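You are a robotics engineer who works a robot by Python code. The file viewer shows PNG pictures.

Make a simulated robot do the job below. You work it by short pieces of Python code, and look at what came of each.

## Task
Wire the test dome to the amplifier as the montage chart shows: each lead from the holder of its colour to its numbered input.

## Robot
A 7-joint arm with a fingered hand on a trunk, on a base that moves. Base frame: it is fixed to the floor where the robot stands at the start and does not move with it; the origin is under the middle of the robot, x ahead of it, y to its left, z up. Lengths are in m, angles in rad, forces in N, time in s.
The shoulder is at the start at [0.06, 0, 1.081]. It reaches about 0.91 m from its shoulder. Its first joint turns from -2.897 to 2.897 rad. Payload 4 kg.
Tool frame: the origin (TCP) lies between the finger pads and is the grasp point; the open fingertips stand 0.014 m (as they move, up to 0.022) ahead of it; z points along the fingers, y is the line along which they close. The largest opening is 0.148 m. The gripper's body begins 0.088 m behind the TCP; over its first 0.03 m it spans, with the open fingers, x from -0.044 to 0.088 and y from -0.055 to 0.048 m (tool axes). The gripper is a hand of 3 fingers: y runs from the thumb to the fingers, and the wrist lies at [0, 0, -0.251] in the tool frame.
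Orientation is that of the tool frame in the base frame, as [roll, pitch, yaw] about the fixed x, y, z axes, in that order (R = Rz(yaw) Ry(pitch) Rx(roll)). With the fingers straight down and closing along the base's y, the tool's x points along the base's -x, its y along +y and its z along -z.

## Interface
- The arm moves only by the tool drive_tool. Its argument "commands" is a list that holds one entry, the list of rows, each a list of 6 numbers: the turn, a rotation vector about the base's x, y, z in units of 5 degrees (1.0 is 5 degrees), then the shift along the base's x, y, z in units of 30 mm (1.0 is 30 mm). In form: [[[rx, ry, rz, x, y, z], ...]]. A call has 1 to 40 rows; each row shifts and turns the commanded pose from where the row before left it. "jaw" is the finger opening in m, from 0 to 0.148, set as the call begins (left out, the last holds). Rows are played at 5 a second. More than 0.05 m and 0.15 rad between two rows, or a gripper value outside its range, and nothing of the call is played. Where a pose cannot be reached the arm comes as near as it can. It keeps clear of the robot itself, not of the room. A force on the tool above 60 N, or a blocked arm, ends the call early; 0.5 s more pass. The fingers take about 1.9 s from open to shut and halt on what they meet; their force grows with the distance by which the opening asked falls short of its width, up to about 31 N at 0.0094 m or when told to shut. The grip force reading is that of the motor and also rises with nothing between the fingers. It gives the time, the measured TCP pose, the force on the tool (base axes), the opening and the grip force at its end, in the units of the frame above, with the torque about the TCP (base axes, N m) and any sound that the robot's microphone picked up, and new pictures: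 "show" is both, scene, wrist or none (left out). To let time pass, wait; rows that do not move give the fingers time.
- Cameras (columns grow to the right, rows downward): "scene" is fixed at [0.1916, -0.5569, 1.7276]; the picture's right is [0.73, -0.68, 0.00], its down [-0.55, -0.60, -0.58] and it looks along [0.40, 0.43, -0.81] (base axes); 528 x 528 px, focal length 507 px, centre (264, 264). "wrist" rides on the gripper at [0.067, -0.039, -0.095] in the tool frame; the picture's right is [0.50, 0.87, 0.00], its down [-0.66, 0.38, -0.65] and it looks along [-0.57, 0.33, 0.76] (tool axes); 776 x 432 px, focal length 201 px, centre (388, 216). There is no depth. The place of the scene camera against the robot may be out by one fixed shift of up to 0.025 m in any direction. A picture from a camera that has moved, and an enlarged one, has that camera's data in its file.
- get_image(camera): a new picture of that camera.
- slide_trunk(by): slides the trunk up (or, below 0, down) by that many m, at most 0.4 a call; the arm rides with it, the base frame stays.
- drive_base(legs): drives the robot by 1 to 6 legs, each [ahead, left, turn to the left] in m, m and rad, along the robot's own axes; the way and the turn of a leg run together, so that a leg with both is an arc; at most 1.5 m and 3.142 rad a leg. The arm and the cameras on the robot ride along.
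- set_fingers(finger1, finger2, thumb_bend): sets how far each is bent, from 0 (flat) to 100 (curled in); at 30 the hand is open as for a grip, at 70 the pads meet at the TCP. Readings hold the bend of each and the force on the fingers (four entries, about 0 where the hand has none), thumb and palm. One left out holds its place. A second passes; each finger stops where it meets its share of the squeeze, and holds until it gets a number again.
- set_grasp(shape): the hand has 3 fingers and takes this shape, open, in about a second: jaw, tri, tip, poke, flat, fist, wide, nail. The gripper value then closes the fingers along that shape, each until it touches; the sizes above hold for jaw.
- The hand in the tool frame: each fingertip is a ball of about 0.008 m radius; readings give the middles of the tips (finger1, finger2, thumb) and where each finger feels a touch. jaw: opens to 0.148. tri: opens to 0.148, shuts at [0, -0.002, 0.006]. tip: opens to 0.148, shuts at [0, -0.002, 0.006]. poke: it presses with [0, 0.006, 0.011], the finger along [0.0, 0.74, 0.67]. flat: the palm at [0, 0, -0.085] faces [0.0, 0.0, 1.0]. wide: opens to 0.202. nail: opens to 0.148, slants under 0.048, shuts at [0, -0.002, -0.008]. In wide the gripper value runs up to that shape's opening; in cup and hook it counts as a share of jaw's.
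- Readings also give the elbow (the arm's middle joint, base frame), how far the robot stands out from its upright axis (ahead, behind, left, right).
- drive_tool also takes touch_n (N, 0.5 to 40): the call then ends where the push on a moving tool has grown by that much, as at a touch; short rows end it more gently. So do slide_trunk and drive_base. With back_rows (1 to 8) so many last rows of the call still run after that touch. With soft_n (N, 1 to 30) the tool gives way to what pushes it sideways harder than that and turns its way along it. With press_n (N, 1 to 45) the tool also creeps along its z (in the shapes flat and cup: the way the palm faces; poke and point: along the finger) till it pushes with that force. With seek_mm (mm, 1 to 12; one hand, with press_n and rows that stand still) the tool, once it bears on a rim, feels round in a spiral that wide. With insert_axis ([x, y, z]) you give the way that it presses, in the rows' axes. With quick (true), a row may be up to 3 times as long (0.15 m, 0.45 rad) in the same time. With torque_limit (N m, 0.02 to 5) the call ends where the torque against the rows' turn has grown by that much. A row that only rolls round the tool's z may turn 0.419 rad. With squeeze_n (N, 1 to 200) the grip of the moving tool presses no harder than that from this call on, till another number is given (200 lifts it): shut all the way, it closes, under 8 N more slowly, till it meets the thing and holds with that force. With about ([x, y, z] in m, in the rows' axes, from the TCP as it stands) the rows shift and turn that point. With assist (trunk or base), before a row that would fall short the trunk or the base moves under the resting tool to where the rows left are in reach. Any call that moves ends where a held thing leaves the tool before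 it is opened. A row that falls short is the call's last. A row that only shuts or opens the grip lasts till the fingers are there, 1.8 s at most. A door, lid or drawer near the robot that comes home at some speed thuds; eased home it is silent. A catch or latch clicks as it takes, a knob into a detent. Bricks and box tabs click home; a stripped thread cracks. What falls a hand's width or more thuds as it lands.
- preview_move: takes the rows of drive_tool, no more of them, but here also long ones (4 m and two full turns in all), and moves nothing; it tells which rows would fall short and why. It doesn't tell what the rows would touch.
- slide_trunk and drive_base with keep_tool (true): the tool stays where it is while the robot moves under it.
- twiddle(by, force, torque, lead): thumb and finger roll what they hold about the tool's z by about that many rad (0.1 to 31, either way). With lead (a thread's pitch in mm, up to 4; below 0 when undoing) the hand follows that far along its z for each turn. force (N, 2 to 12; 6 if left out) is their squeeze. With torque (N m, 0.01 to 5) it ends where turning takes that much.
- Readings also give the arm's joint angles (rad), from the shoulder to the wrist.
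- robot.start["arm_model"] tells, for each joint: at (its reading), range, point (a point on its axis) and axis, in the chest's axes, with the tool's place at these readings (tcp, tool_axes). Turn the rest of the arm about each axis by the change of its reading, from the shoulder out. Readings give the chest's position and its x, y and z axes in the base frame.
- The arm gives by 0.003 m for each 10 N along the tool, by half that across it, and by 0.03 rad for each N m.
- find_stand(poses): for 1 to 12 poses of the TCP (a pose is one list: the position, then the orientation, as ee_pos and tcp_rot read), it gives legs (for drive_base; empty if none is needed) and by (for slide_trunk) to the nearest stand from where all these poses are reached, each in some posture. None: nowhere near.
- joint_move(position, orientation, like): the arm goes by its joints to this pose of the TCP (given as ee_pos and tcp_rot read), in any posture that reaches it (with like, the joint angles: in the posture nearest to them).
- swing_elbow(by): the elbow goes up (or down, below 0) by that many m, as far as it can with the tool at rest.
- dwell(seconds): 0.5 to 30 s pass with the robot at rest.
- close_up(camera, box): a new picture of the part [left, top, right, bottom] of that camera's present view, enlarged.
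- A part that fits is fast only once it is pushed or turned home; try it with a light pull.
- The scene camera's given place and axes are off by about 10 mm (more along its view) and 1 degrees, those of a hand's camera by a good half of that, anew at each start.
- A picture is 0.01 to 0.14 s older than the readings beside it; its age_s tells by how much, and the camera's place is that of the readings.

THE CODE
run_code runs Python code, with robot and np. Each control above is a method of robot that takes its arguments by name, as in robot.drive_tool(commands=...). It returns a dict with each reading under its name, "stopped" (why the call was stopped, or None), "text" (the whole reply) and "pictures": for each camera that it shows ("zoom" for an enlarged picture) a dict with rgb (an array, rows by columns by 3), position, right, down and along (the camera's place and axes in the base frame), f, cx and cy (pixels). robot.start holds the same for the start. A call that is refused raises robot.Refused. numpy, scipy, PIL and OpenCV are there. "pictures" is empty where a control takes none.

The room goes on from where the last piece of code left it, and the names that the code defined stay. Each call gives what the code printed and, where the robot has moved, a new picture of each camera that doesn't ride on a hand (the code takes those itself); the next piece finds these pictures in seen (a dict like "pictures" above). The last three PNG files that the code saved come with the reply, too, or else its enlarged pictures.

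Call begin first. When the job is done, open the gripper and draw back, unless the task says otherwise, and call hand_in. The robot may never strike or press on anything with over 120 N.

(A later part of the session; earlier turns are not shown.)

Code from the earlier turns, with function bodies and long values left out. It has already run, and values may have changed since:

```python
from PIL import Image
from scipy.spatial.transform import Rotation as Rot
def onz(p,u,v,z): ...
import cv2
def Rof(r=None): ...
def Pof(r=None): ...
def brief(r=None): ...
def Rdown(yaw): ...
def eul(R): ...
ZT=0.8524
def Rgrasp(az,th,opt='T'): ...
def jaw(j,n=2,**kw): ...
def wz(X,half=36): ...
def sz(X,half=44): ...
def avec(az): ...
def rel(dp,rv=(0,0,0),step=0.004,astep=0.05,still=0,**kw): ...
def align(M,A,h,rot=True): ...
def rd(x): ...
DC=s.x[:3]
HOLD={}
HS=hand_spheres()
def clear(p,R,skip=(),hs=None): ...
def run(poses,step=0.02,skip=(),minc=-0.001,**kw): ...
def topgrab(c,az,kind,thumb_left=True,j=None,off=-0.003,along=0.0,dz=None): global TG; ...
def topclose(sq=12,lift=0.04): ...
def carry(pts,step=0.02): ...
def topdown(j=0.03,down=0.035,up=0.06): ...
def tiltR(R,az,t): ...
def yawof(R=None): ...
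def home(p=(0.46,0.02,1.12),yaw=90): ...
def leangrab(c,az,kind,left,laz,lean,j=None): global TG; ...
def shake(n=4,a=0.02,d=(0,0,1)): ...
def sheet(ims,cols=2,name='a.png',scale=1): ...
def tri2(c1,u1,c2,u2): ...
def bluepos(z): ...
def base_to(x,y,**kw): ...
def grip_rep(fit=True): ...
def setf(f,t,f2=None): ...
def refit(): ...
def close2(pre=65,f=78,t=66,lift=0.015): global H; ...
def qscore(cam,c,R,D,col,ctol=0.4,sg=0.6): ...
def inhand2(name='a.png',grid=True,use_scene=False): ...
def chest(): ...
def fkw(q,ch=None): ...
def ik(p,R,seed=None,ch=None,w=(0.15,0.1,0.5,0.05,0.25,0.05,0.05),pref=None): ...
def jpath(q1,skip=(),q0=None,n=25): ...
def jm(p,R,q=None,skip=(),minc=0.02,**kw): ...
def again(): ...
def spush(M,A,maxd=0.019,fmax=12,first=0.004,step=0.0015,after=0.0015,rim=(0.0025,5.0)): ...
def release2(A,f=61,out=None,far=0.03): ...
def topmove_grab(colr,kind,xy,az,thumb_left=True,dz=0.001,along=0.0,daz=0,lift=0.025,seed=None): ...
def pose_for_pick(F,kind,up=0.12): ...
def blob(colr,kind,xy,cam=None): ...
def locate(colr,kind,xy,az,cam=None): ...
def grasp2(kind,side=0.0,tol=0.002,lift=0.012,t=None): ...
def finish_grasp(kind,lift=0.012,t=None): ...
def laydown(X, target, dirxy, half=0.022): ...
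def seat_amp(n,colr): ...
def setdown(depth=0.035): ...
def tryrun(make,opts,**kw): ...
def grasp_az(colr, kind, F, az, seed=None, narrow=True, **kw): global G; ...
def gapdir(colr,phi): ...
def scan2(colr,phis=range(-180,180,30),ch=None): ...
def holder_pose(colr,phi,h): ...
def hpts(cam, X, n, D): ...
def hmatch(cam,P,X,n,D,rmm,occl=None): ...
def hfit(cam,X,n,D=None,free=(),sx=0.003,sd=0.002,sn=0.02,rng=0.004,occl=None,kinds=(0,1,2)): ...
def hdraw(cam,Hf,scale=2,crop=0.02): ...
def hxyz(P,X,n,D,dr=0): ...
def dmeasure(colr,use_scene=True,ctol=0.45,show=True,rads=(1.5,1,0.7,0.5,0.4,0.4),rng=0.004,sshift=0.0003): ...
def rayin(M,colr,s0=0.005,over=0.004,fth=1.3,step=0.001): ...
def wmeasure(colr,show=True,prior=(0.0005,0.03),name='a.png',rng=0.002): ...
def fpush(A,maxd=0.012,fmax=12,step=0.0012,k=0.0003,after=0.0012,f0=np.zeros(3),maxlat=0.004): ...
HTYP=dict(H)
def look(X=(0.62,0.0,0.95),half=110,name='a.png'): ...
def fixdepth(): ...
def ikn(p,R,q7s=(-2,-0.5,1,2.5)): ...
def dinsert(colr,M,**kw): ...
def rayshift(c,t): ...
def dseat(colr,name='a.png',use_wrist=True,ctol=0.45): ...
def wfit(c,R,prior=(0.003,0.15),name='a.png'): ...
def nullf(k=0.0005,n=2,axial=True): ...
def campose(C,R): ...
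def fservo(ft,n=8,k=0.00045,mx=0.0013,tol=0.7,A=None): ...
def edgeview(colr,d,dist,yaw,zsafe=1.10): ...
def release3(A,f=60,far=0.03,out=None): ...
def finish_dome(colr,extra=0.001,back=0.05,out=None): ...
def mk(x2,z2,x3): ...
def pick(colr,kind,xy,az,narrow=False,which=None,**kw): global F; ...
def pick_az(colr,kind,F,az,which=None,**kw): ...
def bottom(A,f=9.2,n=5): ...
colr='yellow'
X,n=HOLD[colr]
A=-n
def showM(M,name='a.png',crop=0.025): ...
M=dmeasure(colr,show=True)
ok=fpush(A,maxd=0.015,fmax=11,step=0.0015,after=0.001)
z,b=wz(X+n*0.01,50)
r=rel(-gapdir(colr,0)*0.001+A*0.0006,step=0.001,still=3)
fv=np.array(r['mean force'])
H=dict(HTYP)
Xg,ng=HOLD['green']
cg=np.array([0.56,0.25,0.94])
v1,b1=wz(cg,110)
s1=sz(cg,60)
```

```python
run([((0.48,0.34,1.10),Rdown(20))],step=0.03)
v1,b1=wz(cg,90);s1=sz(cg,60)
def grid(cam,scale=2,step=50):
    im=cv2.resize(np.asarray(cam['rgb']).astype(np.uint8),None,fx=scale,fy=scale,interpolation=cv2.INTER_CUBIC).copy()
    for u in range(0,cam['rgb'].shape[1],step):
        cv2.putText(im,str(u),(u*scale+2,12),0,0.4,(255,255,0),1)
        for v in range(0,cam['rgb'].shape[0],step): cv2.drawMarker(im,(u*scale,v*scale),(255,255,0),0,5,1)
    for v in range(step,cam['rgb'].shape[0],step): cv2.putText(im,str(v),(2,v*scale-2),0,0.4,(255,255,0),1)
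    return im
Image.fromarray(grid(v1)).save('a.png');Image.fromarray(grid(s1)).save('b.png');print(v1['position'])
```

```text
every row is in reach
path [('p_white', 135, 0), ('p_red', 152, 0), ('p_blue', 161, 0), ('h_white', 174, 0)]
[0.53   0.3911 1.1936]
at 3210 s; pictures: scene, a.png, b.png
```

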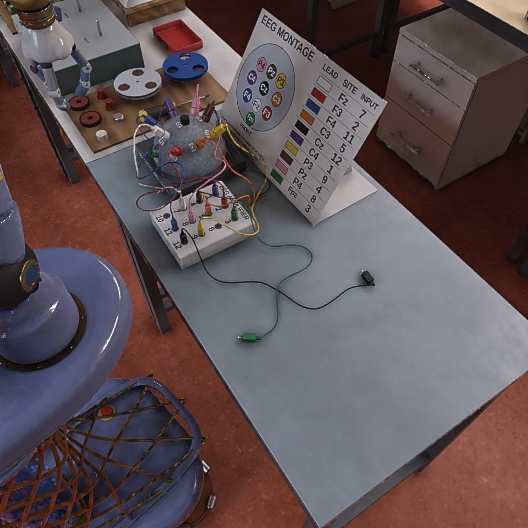

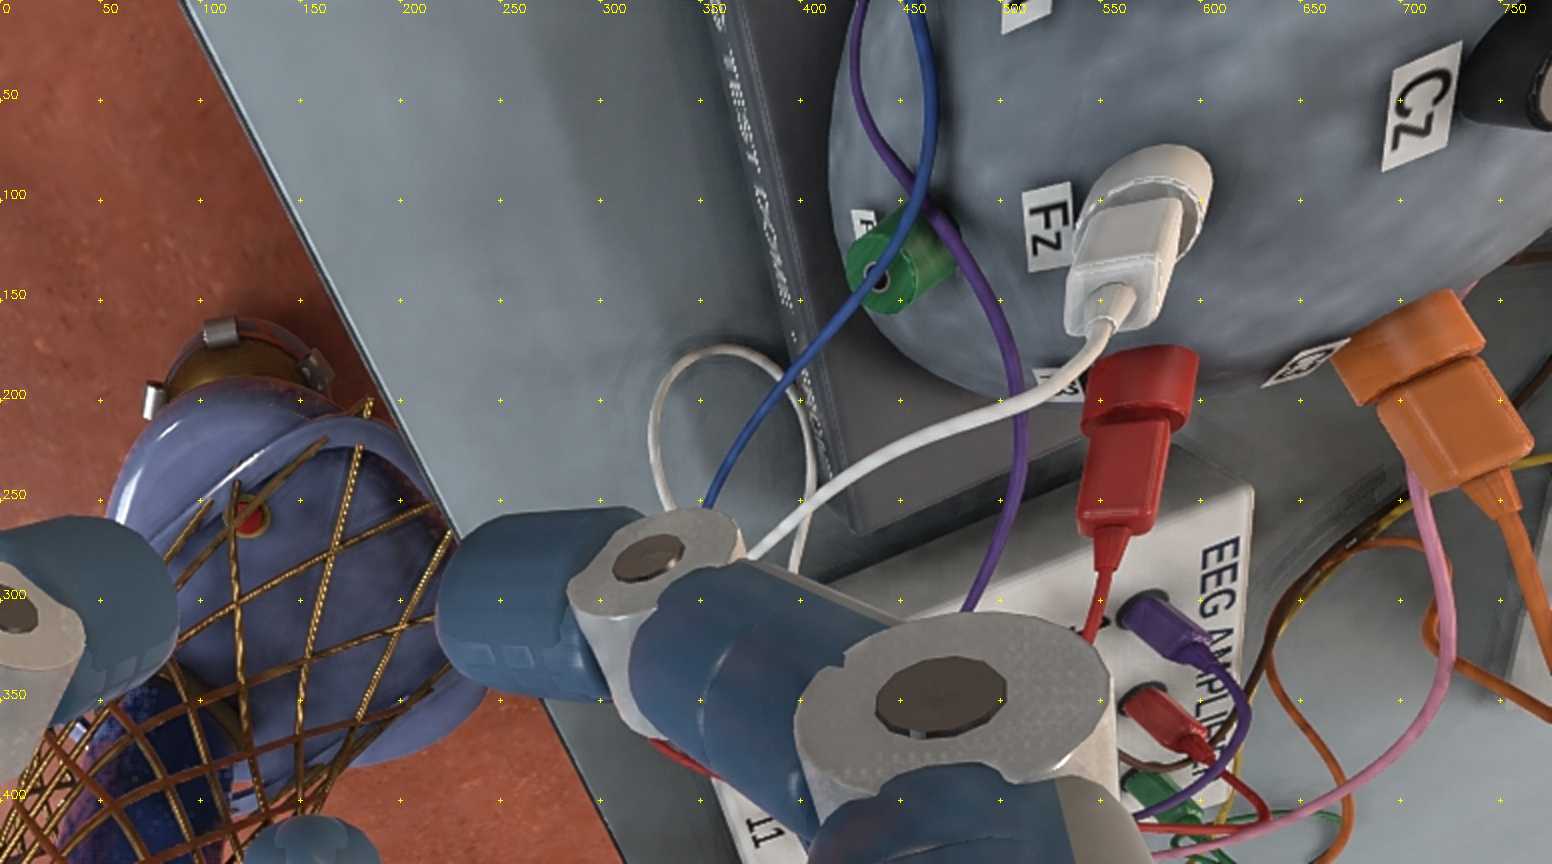

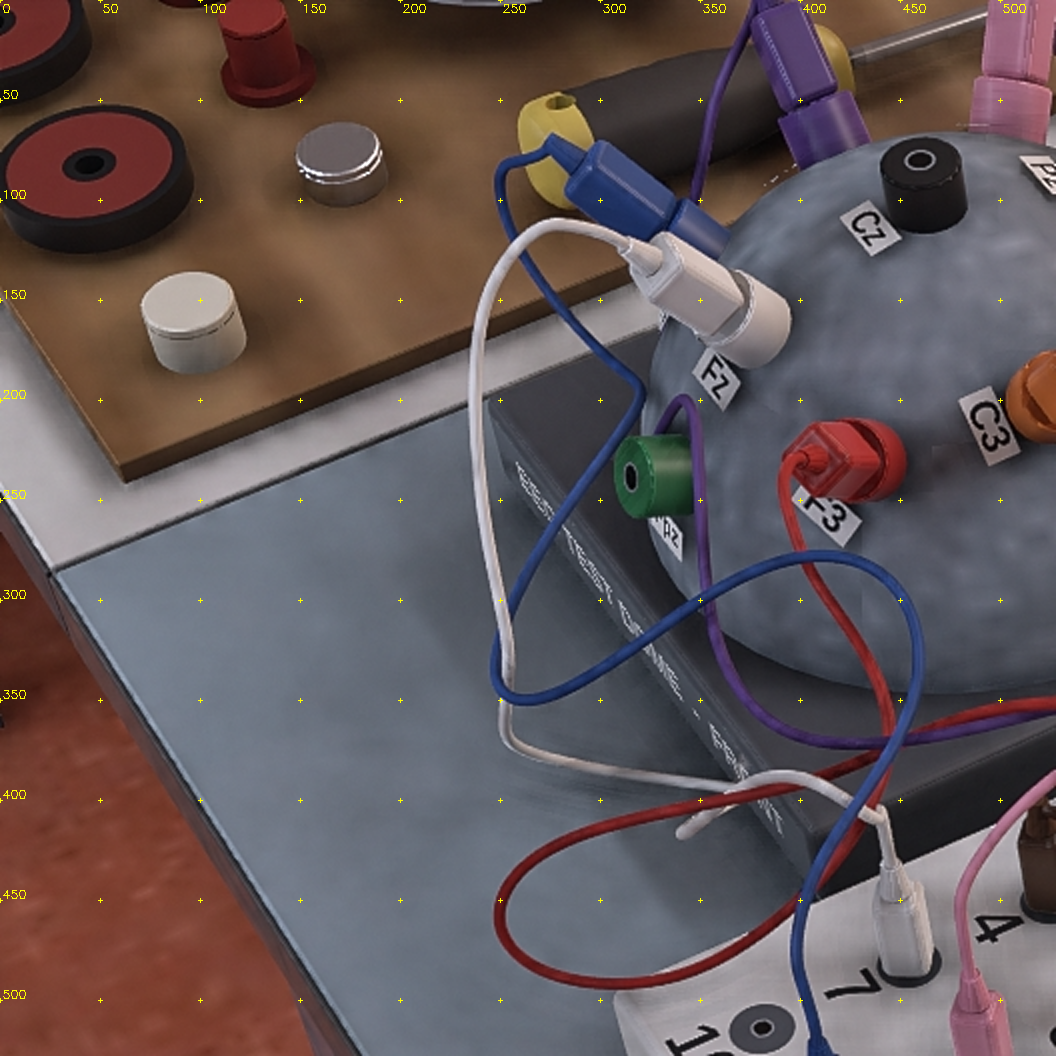

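```python
def dense(P,k=30):
    P=np.array(P,float);return np.vstack([np.linspace(P[i],P[i+1],k,endpoint=False) for i in range(len(P)-1)])
def raydir(c,u): 
    d=c['along']+c['right']*(u[0]-c['cx'])/c['f']+c['down']*(u[1]-c['cy'])/c['f'];return d/np.linalg.norm(d)
def curve3(c1,P1,c2,P2):
    D2=dense(P2);R2=np.array([raydir(c2,u) for u in D2]);b=c2['position']-c1['position']
    for u in P1:
        d=raydir(c1,u);N=np.cross(d,R2);e=(N@b)/np.linalg.norm(N,axis=1);out=[]
        for i in np.where(e[:-1]*e[1:]<=0)[0]:
            t=np.linalg.lstsq(np.c_[d,-R2[i]],b,rcond=None)[0];out.append(np.round(c1['position']+d*t[0],3))
        print(u,out,'' if out else 'min %.1f'%(np.abs(e).min()*1e3))
sb=[(272,76),(251,84),(252,110),(275,150),(300,178),(320,192),(312,215),(285,255),(262,290),(249,325),(250,345),(265,351),(300,333)]
sw=[(313,121),(280,112),(255,128),(240,170),(238,230),(245,290),(254,330),(253,368),(290,384),(360,393)]
curve3(v1,[(458,0),(465,40),(463,80),(452,112),(438,138),(410,170),(380,208),(353,252)],s1,sb);print()
curve3(v1,[(553,160),(540,182),(510,202),(460,218),(415,245),(373,278)],s1,sw)
print('green axis',[np.round(Xg+ng*t,3) for t in (0,0.013,0.026,0.036,0.06)])
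```

```text
(458, 0) [array([0.611, 0.319, 0.956]), array([0.624, 0.307, 0.918]), array([0.627, 0.305, 0.91 ])] 
(465, 40) [array([0.606, 0.309, 0.967]), array([0.618, 0.295, 0.928]), array([0.621, 0.292, 0.922])] 
(463, 80) [array([0.613, 0.281, 0.93 ])] 
(452, 112) [array([0.604, 0.272, 0.932])] 
(438, 138) [array([0.595, 0.266, 0.933])] 
(410, 170) [array([0.579, 0.259, 0.93 ])] 
(380, 208) [array([0.56 , 0.25 , 0.929])] 
(353, 252) [array([0.538, 0.234, 0.926]), array([0.538, 0.226, 0.911])] 

(553, 160) [array([0.61 , 0.261, 0.995])] 
(540, 182) [array([0.601, 0.261, 1.003])] 
(510, 202) [array([0.589, 0.263, 1.007])] 
(460, 218) [array([0.575, 0.263, 0.999])] 
(415, 245) [array([0.559, 0.254, 0.984])] 
(373, 278) [array([0.539, 0.231, 0.955]), array([0.541, 0.198, 0.905])] 
green axis [array([0.598, 0.262, 0.925]), array([0.586, 0.265, 0.93 ]), array([0.574, 0.267, 0.936]), array([0.565, 0.268, 0.94 ]), array([0.544, 0.272, 0.949])]
at 3210 s; pictures: none, as the robot has not moved
```

```python
print([np.round(onz(s1,u,0.8834),3) for u in [(243,201),(410,415)]], np.round(onz(s1,(27,287),ZT),3))
_clear0=clear if '_clear0' not in globals() else _clear0
def clear(p,R,skip=(),hs=None):
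    o=_clear0(p,R,skip,hs);h=HS if hs is None else hs;P=h[:,:3]@R.T+p
    u=np.array([0.985,-0.172,0]);v=np.array([0.172,0.985,0]);q=np.c_[np.abs((P-DC)@u)-0.104,np.abs((P-DC)@v)-0.104,P[:,2]-0.8834]
    o['plate']=(np.linalg.norm(np.maximum(q,0),axis=1)+np.minimum(q.max(1),0)-h[:,3]).min();return o
Rp=Rgrasp(-65,55)
for xy in [(0.565,0.24),(0.558,0.238),(0.552,0.236)]:
    print(xy,[sorted((round(float(v)*1e3),k) for k,v in clear(np.array([xy[0],xy[1],z]),Rp).items())[:3] for z in (0.955,0.93,0.905)])
print(np.round(HS[:16],3))
```

```text
Traceback (most recent call last):
  File "code342", line 1, in <module>
    print([np.round(onz(s1,u,0.8834),3) for u in [(243,201),(410,415)]], np.round(onz(s1,(27,287),ZT),3))
                    ~~~^^^^^^^^^^^^^
TypeError: onz() missing 1 required positional argument: 'z'
at 3210 s; pictures: none, as the robot has not moved
```

```python
print([np.round(onz(s1,*u,0.8834),3) for u in [(243,201),(410,415)]], np.round(onz(s1,27,287,ZT),3))
_clear0=clear if '_clear0' not in globals() else _clear0
def clear(p,R,skip=(),hs=None):
    o=_clear0(p,R,skip,hs);h=HS if hs is None else hs;P=h[:,:3]@R.T+p
    u=np.array([0.985,-0.172,0]);v=np.array([0.172,0.985,0]);q=np.c_[np.abs((P-DC)@u)-0.104,np.abs((P-DC)@v)-0.104,P[:,2]-0.8834]
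    o['plate']=(np.linalg.norm(np.maximum(q,0),axis=1)+np.minimum(q.max(1),0)-h[:,3]).min();return o
Rp=Rgrasp(-65,55)
for xy in [(0.565,0.24),(0.558,0.238),(0.552,0.236)]:
    print(xy,[sorted((round(float(v)*1e3),k) for k,v in clear(np.array([xy[0],xy[1],z]),Rp).items())[:3] for z in (0.955,0.93,0.905)])
print(np.round(HS[:16],3))
```

```text
[array([0.608, 0.358, 0.883]), array([0.578, 0.165, 0.883])] [0.496 0.415 0.852]
(0.565, 0.24) [[(10, 'h_green'), (26, 'dome'), (31, 'p_white')], [(0, 'h_green'), (15, 'dome'), (26, 'plate')], [(1, 'plate'), (10, 'dome'), (13, 'h_green')]]
(0.558, 0.238) [[(14, 'h_green'), (31, 'dome'), (36, 'p_white')], [(6, 'h_green'), (21, 'dome'), (27, 'plate')], [(5, 'plate'), (16, 'dome'), (18, 'h_green')]]
(0.552, 0.236) [[(18, 'h_green'), (36, 'dome'), (40, 'p_white')], [(11, 'h_green'), (27, 'dome'), (29, 'plate')], [(8, 'plate'), (21, 'h_green'), (22, 'dome')]]
[[ 0.01   0.006  0.005  0.008]
 [ 0.014  0.008  0.002  0.009]
 [ 0.017  0.01  -0.002  0.009]
 [ 0.021  0.012 -0.005  0.009]
 [ 0.024  0.014 -0.008  0.009]
 [ 0.024  0.014 -0.008  0.009]
 [ 0.027  0.016 -0.016  0.01 ]
 [ 0.03   0.017 -0.024  0.01 ]
 [ 0.033  0.019 -0.032  0.01 ]
 [ 0.036  0.021 -0.04   0.011]
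 [ 0.036  0.021 -0.04   0.011]
 [ 0.035  0.02  -0.052  0.011]
 [ 0.034  0.02  -0.065  0.012]
 [ 0.033  0.019 -0.078  0.012]
 [ 0.032  0.018 -0.09   0.012]
 [ 0.018  0.01   0.006  0.008]]
at 3210 s; pictures: none, as the robot has not moved
```

```python
pP=np.array([0.557,0.238,0.955]);back=-avec(-65)
jaw(0.012,3)
run([((0.48,0.33,1.12),Rdown(100)),((0.48,0.33,1.12),Rdown(170)),((0.50,0.34,1.06),Rgrasp(-65,35)),(pP+back*0.08+[0,0,0.01],Rp)],step=0.025);brief()
run([(pP+back*0.04,Rp),(pP,Rp)],step=0.006,touch_n=3);brief()
sheet([sz(cg,50),wz(Xg,90)[0]],2,'a.png',1.35)
```

```text
every row is in reach
path [('h_green', 73, 3), ('p_blue', 76, 3), ('plate', 81, 3), ('dome', 85, 3)]
t=3223 pos [0.5229, 0.3112, 0.9659] rot [-2.178, 0.002, -2.709] F [0.5, 0.4, 0.2] M [0.02, 0.02, -0.01] q [-0.846, 0.956, 0.386, 1.401, -0.932, 1.702, -0.469] stopped: None
every row is in reach
path [('h_green', 15, 1), ('dome', 32, 1), ('p_white', 37, 1), ('h_white', 40, 1)]
t=3227 pos [0.5565, 0.2383, 0.9553] rot [-2.189, 0.003, -2.705] F [0.8, -0.3, 0.0] M [-0.02, 0.0, 0.02] q [-0.712, 0.859, 0.347, 1.632, -0.983, 1.532, -0.463] stopped: None
at 3227 s; pictures: scene, a.png
```

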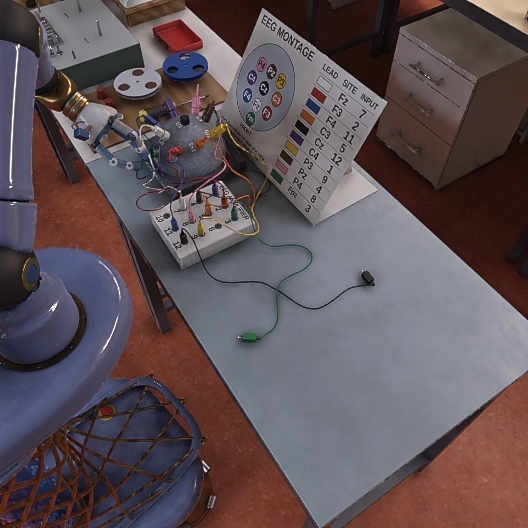

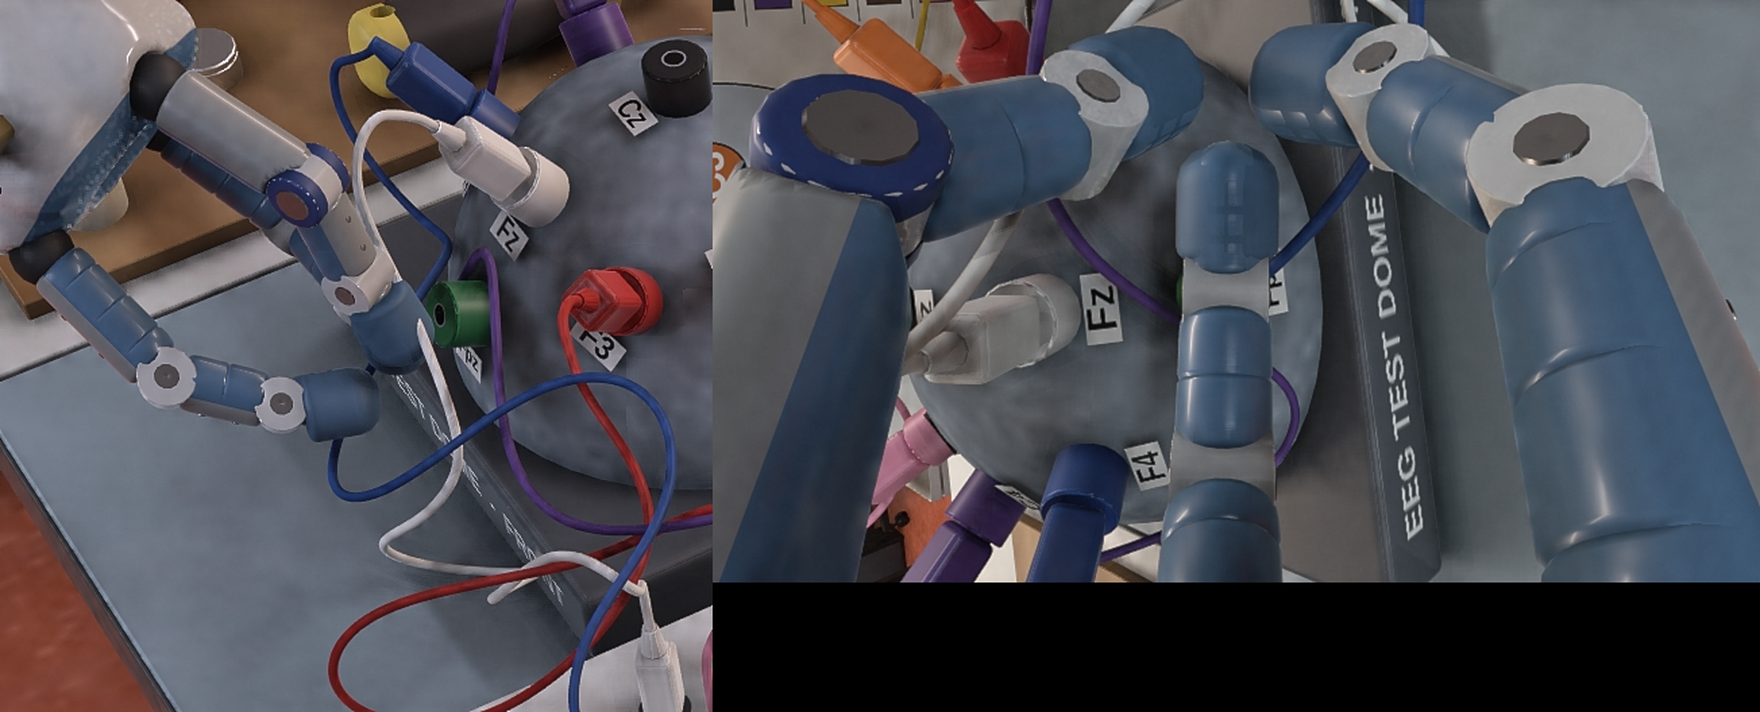

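```python
r=rel([0,0,-0.05],step=0.003,touch_n=3);brief();print(r['finger forces'])
sheet([sz(cg,50),wz(Xg,90)[0]],2,'a.png',1.35)
```

```text
t=3231 pos [0.5561, 0.2386, 0.9063] rot [-2.189, 0.002, -2.704] F [0.2, -1.0, -0.5] M [-0.01, 0.0, 0.03] q [-0.719, 0.967, 0.342, 1.607, -1.019, 1.491, -0.394] stopped: None
[0.0, 0.0, 0.0, 0.1, 0.1, 0.0]
at 3231 s; pictures: scene, a.png
```

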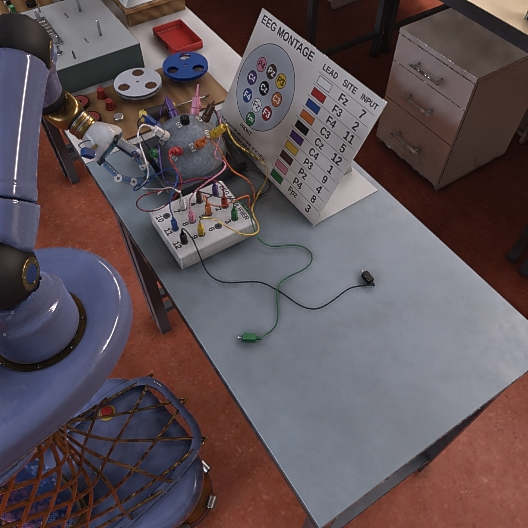

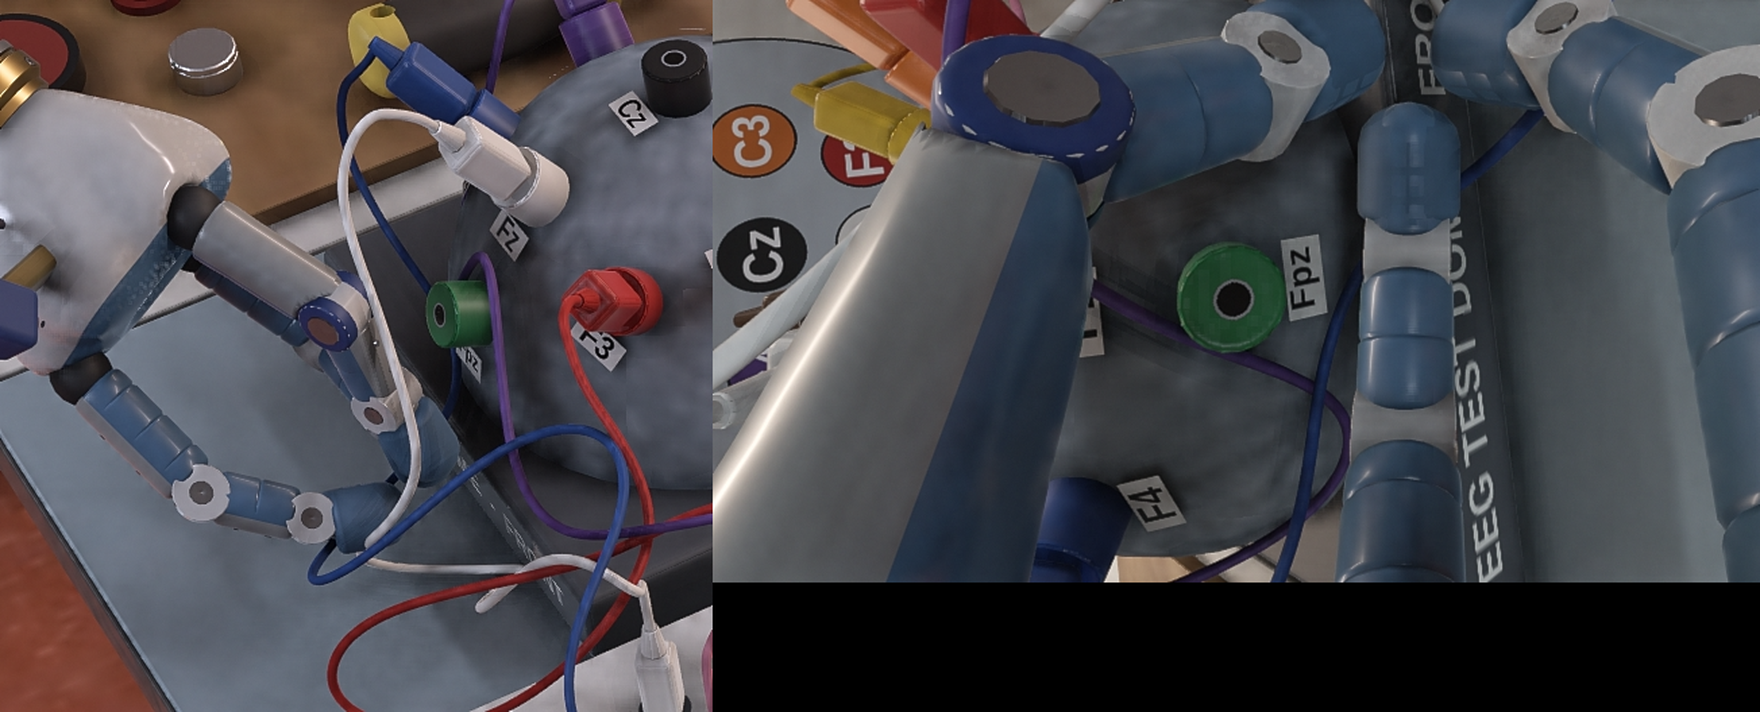

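```python
r=rel(back*0.05,step=0.005,touch_n=3);print(r['stopped'])
run([(Pof()+back*0.03+[0,0,0.04],Rp)],step=0.008,touch_n=3);brief()
sheet([sz(cg,50),wz(Xg,90)[0]],2,'a.png',1.35)
```

```text
None
every row is in reach
path [('plate', 35, 0), ('table', 37, 0), ('h_green', 49, 0), ('dome', 53, 0)]
t=3236 pos [0.5242, 0.3086, 0.9473] rot [-2.181, 0.004, -2.704] F [0.4, -0.6, 0.7] M [0.0, 0.0, -0.03] q [-0.848, 0.988, 0.379, 1.405, -0.939, 1.672, -0.45] stopped: None
at 3236 s; pictures: scene, a.png
```

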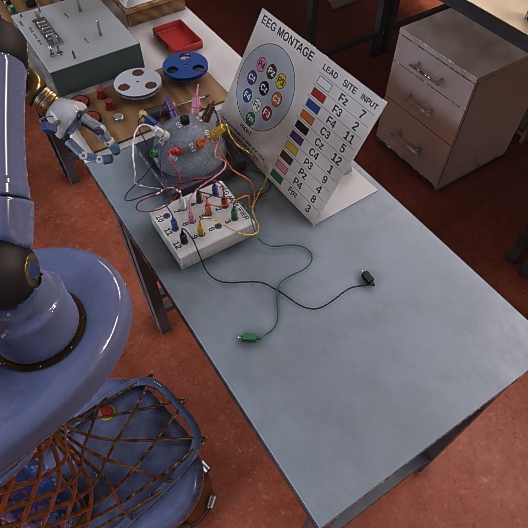

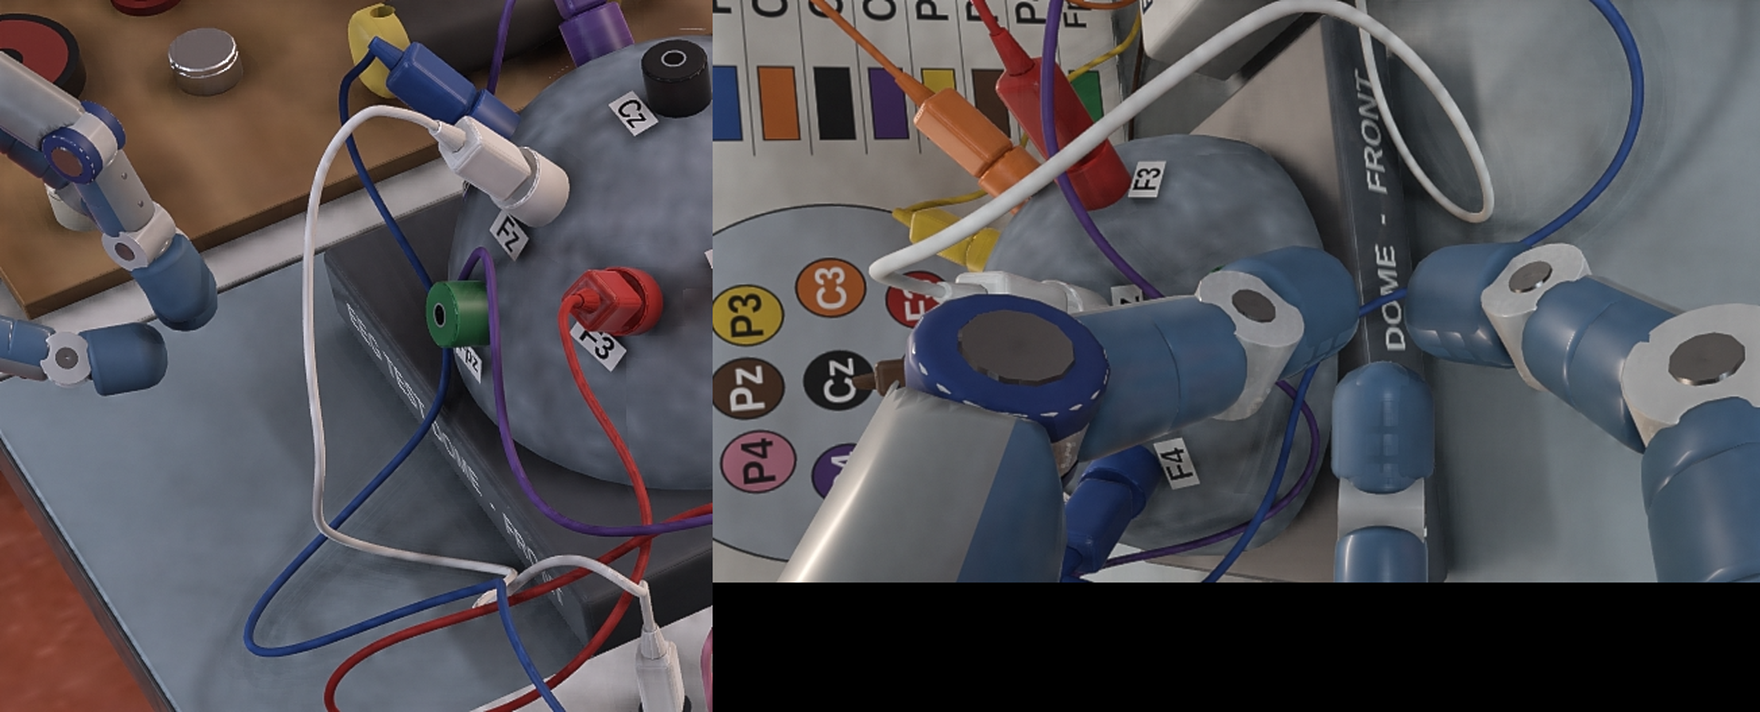

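```python
run([((0.50,0.33,1.08),Rgrasp(-65,35)),((0.52,0.10,1.15),Rdown(170)),((0.55,-0.10,1.15),Rdown(100))],step=0.03);brief()
F=locate('green','thick',(0.468,-0.21),140);sheet([F['im']],1,'a.png')
pg,Rg,p1,q1=pose_for_pick(F,'thick',up=0.10)
for P in (p1,pg): print(np.round(ikn(P,Rg),2))
H=dict(HTYP)
for ph in (45,55,65):
    p3,Ri=holder_pose('green',ph,0.0);print(ph,np.round(p3,3),np.round(ikn(p3,Ri),2))
```

```text
every row is in reach
path [('h_green', 73, 0), ('p_blue', 78, 0), ('plate', 79, 0), ('dome', 85, 0)]
t=3243 pos [0.5513, -0.0982, 1.1487] rot [-3.138, -0.005, 1.741] F [0.7, -0.4, 0.3] M [-0.02, 0.02, 0.03] q [0.328, 0.075, 0.037, 1.794, 0.0, 1.276, -0.447] stopped: None
located green [ 0.4681 -0.2106  0.8595] az 132.7 220 0.11
[[0.79 0.97 0.09 1.2  0.04 1.93 0.14]]
[[0.74 1.14 0.01 1.29 0.08 1.67 0.08]]
45 [0.575 0.271 0.94 ] [[-1.06  0.73 -0.12  1.78 -0.86  1.02 -1.9 ]
 [-1.83  1.8  -1.74  1.79  1.15  1.26  2.92]]
55 [0.575 0.272 0.94 ] [[-1.09  0.79 -0.12  1.73 -0.88  1.11 -2.01]
 [-1.84  1.8  -1.69  1.73  1.02  1.23  2.89]]
65 [0.575 0.272 0.939] [[-1.12  0.86 -0.13  1.68 -0.9   1.2  -2.11]
 [-1.85  1.78 -1.63  1.68  0.88  1.19  2.87]]
at 3243 s; pictures: scene, a.png
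```

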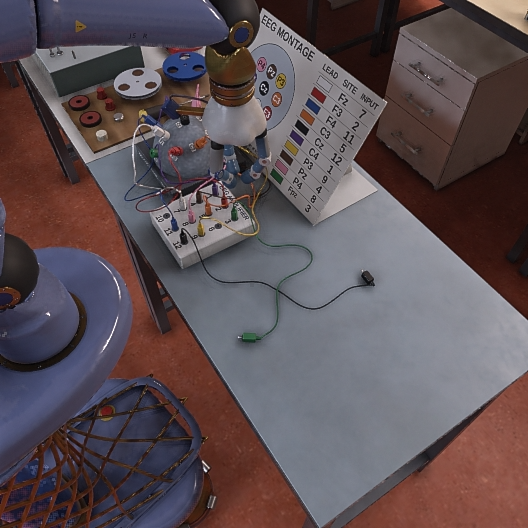

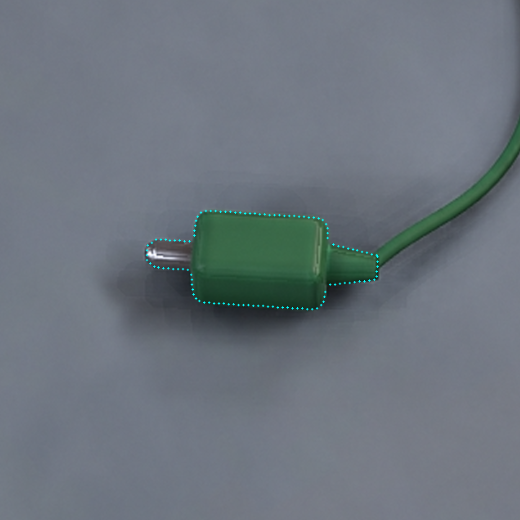

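```python
run([((0.53,-0.20,1.06),Rgrasp(140,25))],step=0.03)
pick('green','thick',(0.468,-0.21),133)
```

```text
every row is in reach
path [('table', 189, 0), ('p_9', 211, 0), ('p_3', 212, 0), ('p_12', 221, 0)]
located green [ 0.4681 -0.2106  0.8595] az 132.7 220 0.11
[[0.79 0.97 0.09 1.19 0.04 1.93 0.14]]
q [0.79 0.97 0.09 1.19 0.04 1.93 0.14]
jpath [('table', 119), ('amp', 224), ('p_3', 226), ('p_9', 228)] z 0.99..1.06 mid [ 0.51 -0.22  1.02] lowest elbow/wrist 1.14
t=3248 pos [0.4873, -0.231, 0.9915] rot [-2.18, -0.002, 0.741] F [-0.8, -0.1, 0.3] M [0.0, 0.02, 0.01] q [0.775, 0.976, 0.07, 1.19, 0.058, 1.932, 0.129] stopped: None
every row is in reach
t=3250 pos [0.4878, -0.2326, 0.8926] rot [-2.185, 0.0, 0.743] F [0.3, 0.2, 0.2] M [-0.01, 0.04, 0.0] q [0.766, 1.164, 0.056, 1.141, 0.051, 1.787, 0.108] stopped: None
wrist [ 0.4683 -0.2121  0.8597] az 132.7 139 0.10 diff [ 0.2385 -1.4595  0.1345] cam-ee [-0.352  -0.6793  1.1303]
touch dz -1.0 xy [ 1.5964 -0.2533] [0.8, 0.9, 0.1, 0.0, 0.0, 0.0] [0.0, -0.4, 1.5] [[0.0225, 0.0176, 0.0107], [-0.0226, 0.018, 0.0115], None]
w 0.0141 gf 19.7 bend [69.0, 68.0, 68.0] ff [16.1, 16.7, 0.1, 0.0, 9.7, 0.1] F [0.0, -0.8, 0.0] 
  tips [[0.012, 0.0038, 0.0051], [-0.0123, 0.0056, 0.0057], [0.0001, -0.0071, 0.0018]] 
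  touch [[0.0067, 0.0042, 0.0046], [-0.0079, 0.0033, 0.0048], [0.0001, -0.0019, 0.0052]]
w 0.0141 gf 19.7 bend [69.0, 68.0, 68.0] ff [17.2, 17.9, 0.0, 0.0, 9.3, 0.0] F [0.2, 0.0, -0.6] 
  tips [[0.012, 0.0038, 0.0051], [-0.0123, 0.0056, 0.0057], [0.0001, -0.0071, 0.0018]] 
  touch [[0.0074, 0.0039, 0.0047], [-0.0078, 0.0052, 0.0052], [0.0001, -0.0017, 0.0047]]
inhand [-0.0063 -0.8348  7.0163] [-0.0251 -0.5981  0.801 ] fw 6.1 dn 3.5 ang 36.8 support 96 rms 0.07
  t=3260 bend [69.0, 68.0, 65.0] ff [11.5, 11.6, 0.7] w 0.004 contacts (along, below centre) mm [(-3.6, 0.9), (-4.5, 0.1), (4.3, -5.0)]
t=3260 pos [0.4716, -0.2136, 0.8812] rot [-2.177, 0.001, 0.742] F [0.9, -0.2, -0.1] M [-0.02, -0.01, 0.01] q [0.763, 1.127, 0.054, 1.283, 0.056, 1.689, 0.105] stopped: None
at 3260 s; pictures: scene, a.png, b.png
```

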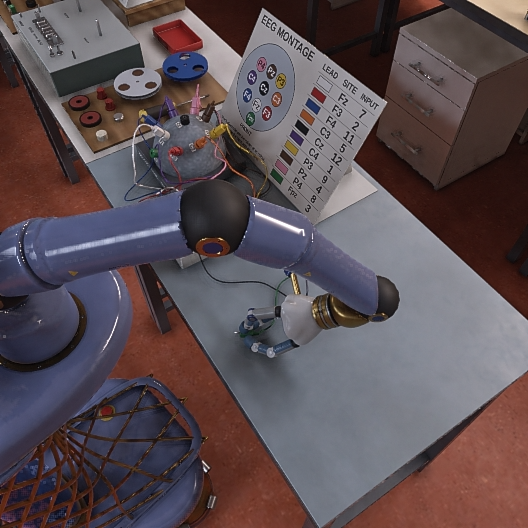

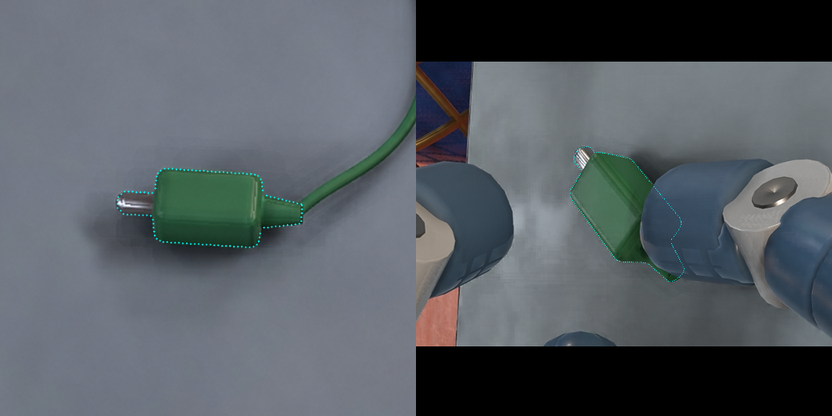

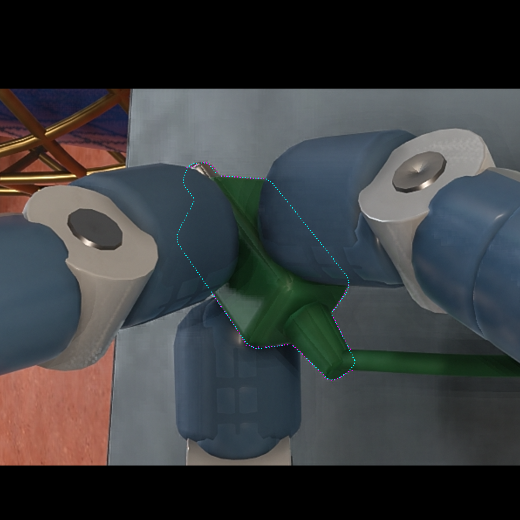

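```python
run([((0.50,-0.20,0.98),Rgrasp(140,40)),((0.56,-0.15,1.10),Rgrasp(180,18))],step=0.012)
inhand2(name='b.png',grid=False,use_scene=True);H['c']=(H['c']+fixdepth())/2
colr='green';X,n=HOLD[colr];A=-n;PHI=55
p1,Ri=holder_pose(colr,PHI,0.045);print(p1,eul(Ri))
run([((0.58,-0.11,1.15),Rgrasp(-125,12)),((0.56,-0.01,1.22),Rgrasp(-75,10))],step=0.012);brief();grip_rep(False)
look((0.62,0.02,1.0))
```

```text
every row is in reach
path [('table', 18, 0), ('amp', 186, 0), ('p_3', 187, 1), ('p_9', 190, 1)]
inhand [ 0.0387 -0.5352  7.2082] [-0.0304 -0.5804  0.8137] fw 6.2 dn 3.7 ang 35.5 support 213 rms 0.09
  t=3265 bend [69.0, 68.0, 65.0] ff [11.6, 11.6, 0.7] w 0.0039 contacts (along, below centre) mm [(-4.3, 0.1), (-4.1, 0.3), (4.2, -4.9)]
depth fix 1.4 (xm -0.7) -> [-0.7    -0.1108  8.3358]
[0.5335 0.2779 0.9569] [-2.831005073062143, -0.8834575316238066, -1.2512083152775677]
every row is in reach
path [('p_3', 201, 0), ('p_9', 207, 0), ('p_12', 219, 0), ('amp', 222, 0)]
t=3271 pos [0.5604, -0.0101, 1.2189] rot [-2.965, 0.004, -2.88] F [0.1, -0.3, 0.5] M [0.01, -0.01, -0.01] q [0.464, 0.003, 0.525, 1.672, -0.176, 1.431, -1.733] stopped: None
  t=3271 bend [69.0, 68.0, 65.0] ff [11.6, 11.5, 0.7] w 0.0039 contacts (along, below centre) mm [(-4.1, -0.9), (-3.4, 0.4), (3.5, -5.8)]
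at 3272 s; pictures: scene, b.png, a.png
```

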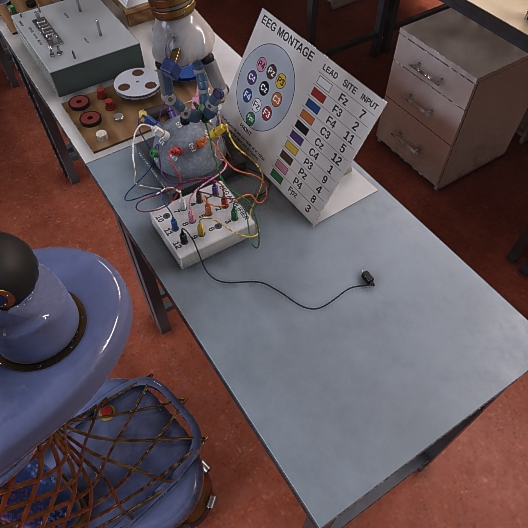

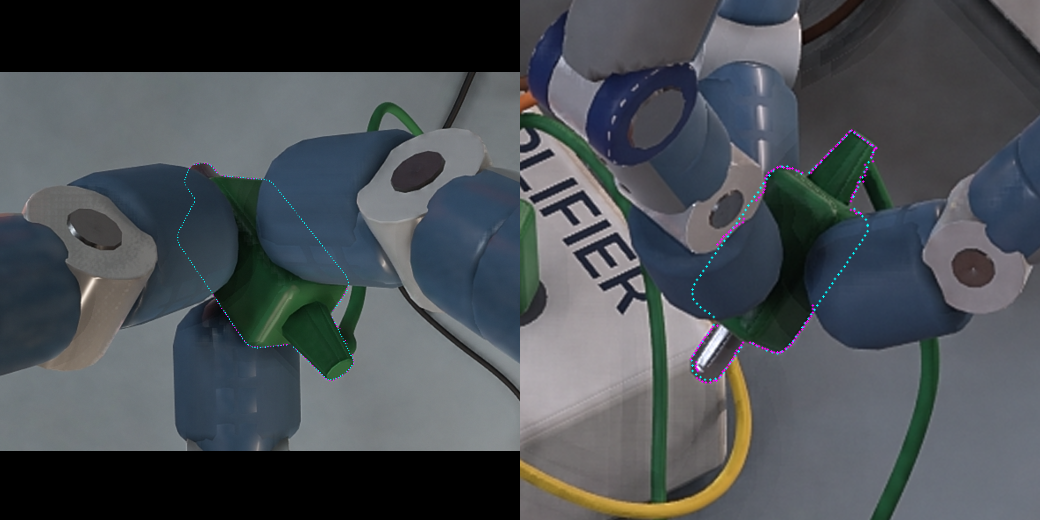

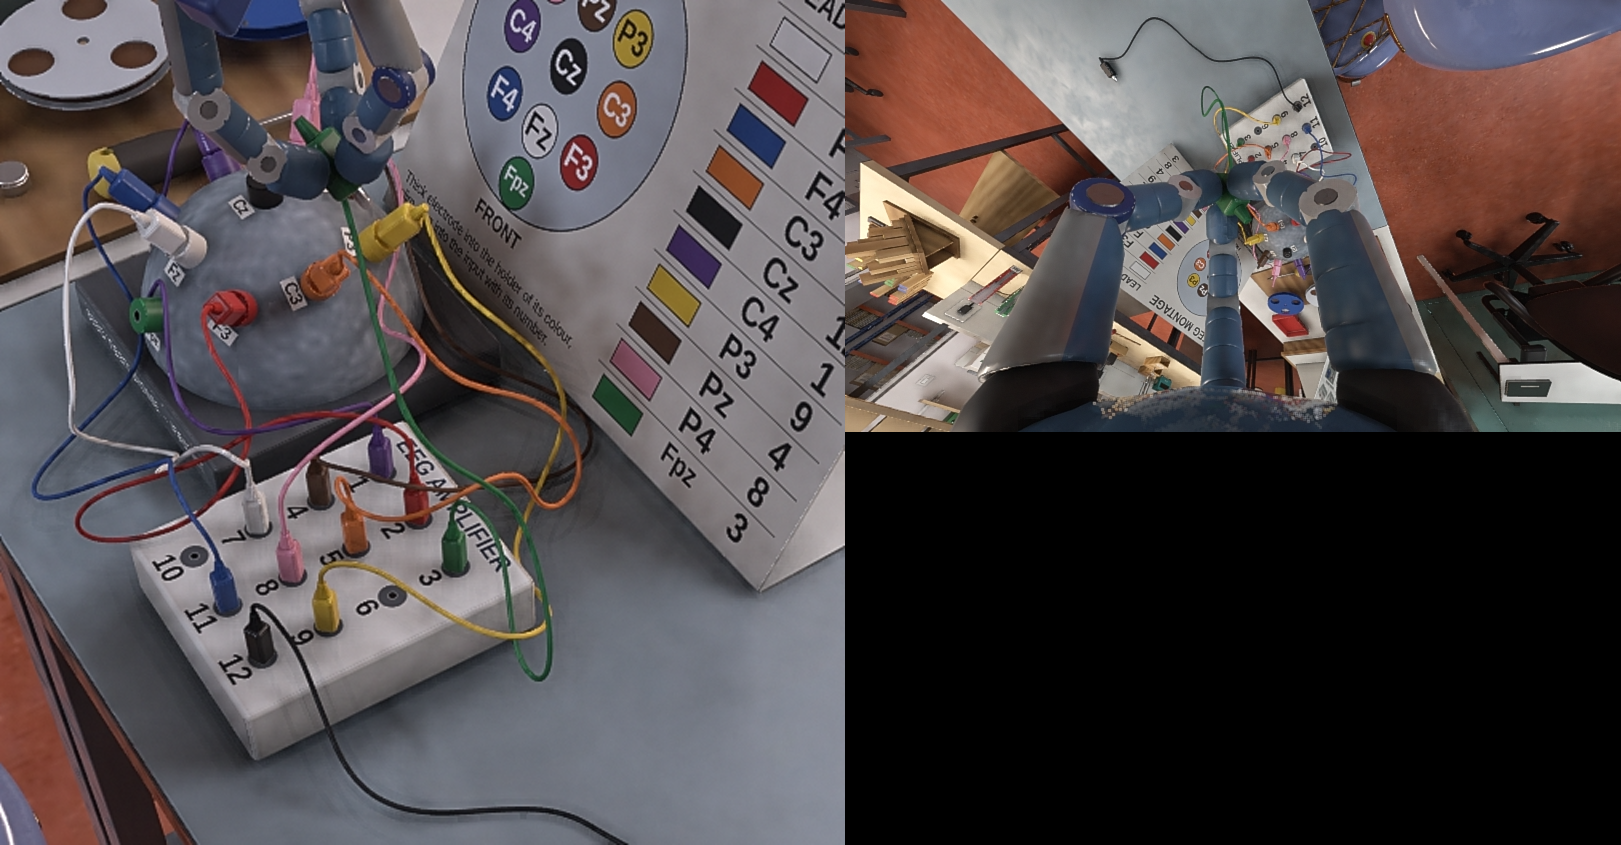

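```python
run([((0.53,0.10,1.22),Rgrasp(-45,10)),((0.49,0.20,1.16),Rgrasp(-15,10))],step=0.008,touch_n=3);brief();grip_rep(False)
look((0.58,0.08,1.0))
```

```text
every row is in reach
path [('p_white', 189, 1), ('p_red', 199, 1), ('h_white', 226, 1), ('h_red', 232, 1)]
t=3282 pos [0.4921, 0.1999, 1.1608] rot [-2.963, 0.004, -1.831] F [0.4, -0.3, 0.1] M [0.04, -0.02, 0.01] q [0.208, -0.106, 0.799, 1.937, -0.063, 1.159, -2.253] stopped: None
  t=3282 bend [69.0, 68.0, 65.0] ff [11.5, 11.6, 0.6] w 0.0039 contacts (along, below centre) mm [(-4.8, -0.9), (-4.2, -0.8), (2.4, -6.0)]
at 3282 s; pictures: scene, a.png
```

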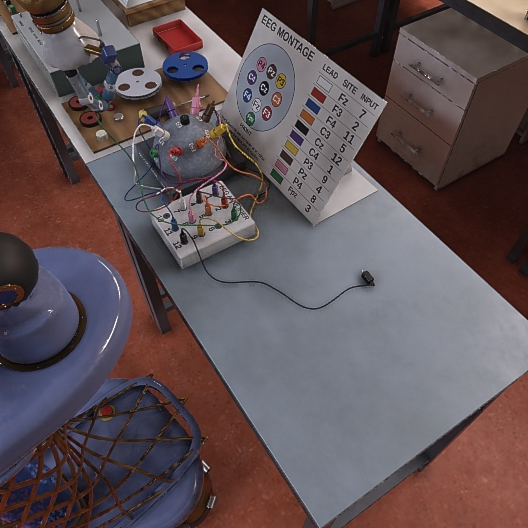

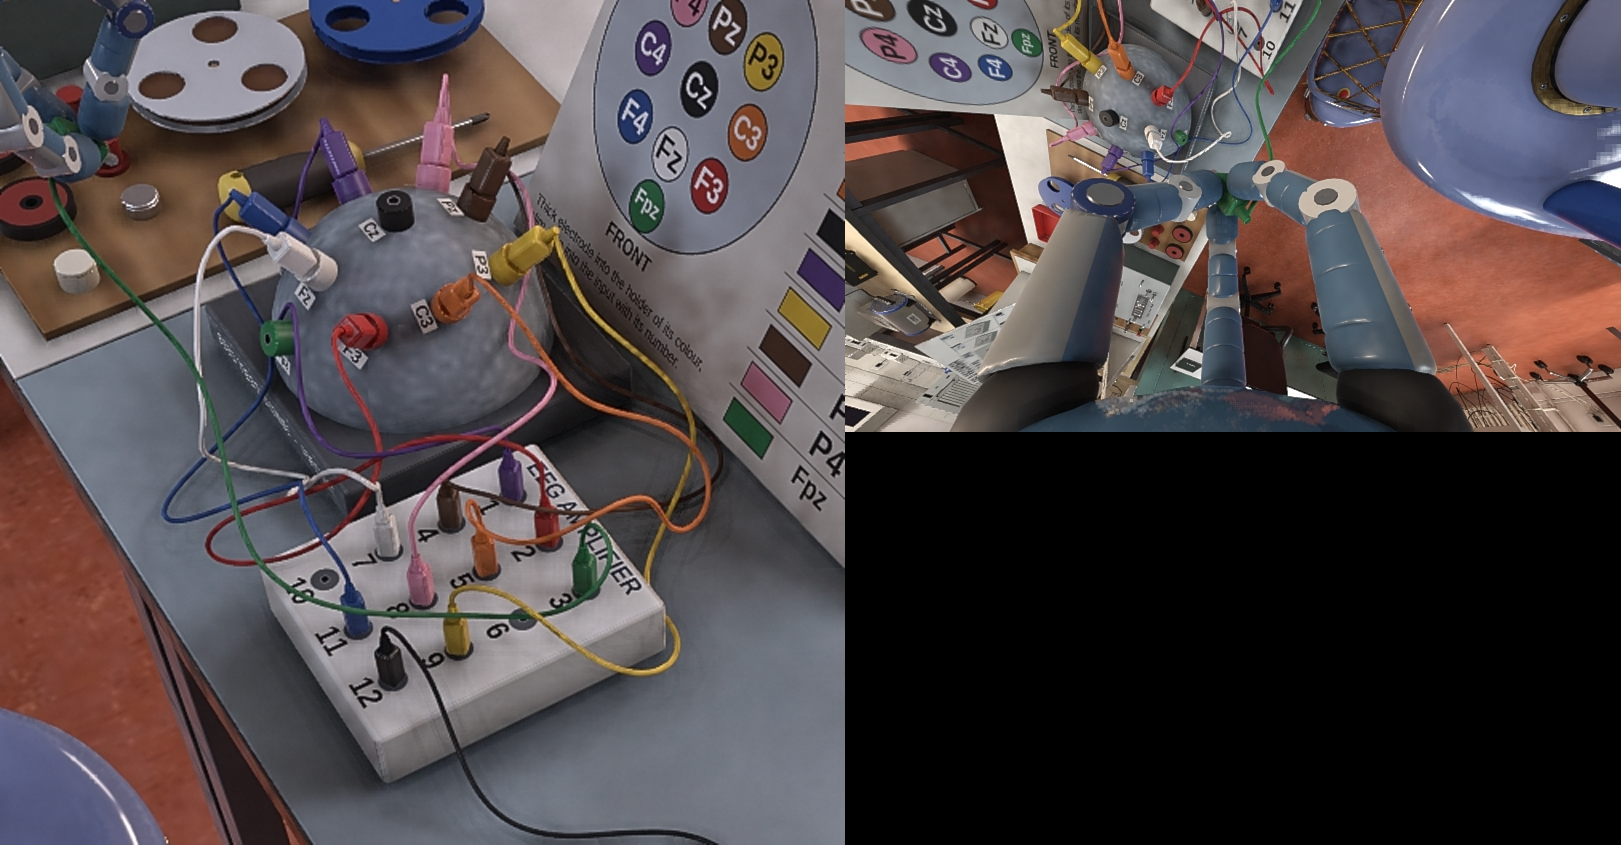

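```python
run([((0.48,0.27,1.06),Rot.from_rotvec(Rot.from_matrix(Ri@Rof().T).as_rotvec()*0.6).as_matrix()@Rof()),((0.49,0.30,0.985),Ri),(p1,Ri)],step=0.008,skip=(colr,),touch_n=3);brief();grip_rep(False)
sheet([sz(np.array([0.55,0.22,0.94]),60),wz(Xg,90)[0]],2,'a.png',1.35)
```

```text
every row is in reach
path [('p_white', 68, 2), ('p_blue', 71, 2), ('table', 73, 2), ('dome', 75, 2)]
t=3295 pos [0.5359, 0.2792, 0.9568] rot [-2.83, -0.886, -1.252] F [0.2, 0.0, 0.3] M [-0.02, 0.0, 0.04] q [-0.583, 0.887, 0.682, 1.758, -1.246, 1.604, -1.747] stopped: None
  t=3295 bend [69.0, 68.0, 65.0] ff [11.6, 11.7, 0.4] w 0.0034 contacts (along, below centre) mm [(-4.4, -0.3), (-4.1, 0.2), (3.3, -6.3)]
at 3295 s; pictures: scene, a.png
```

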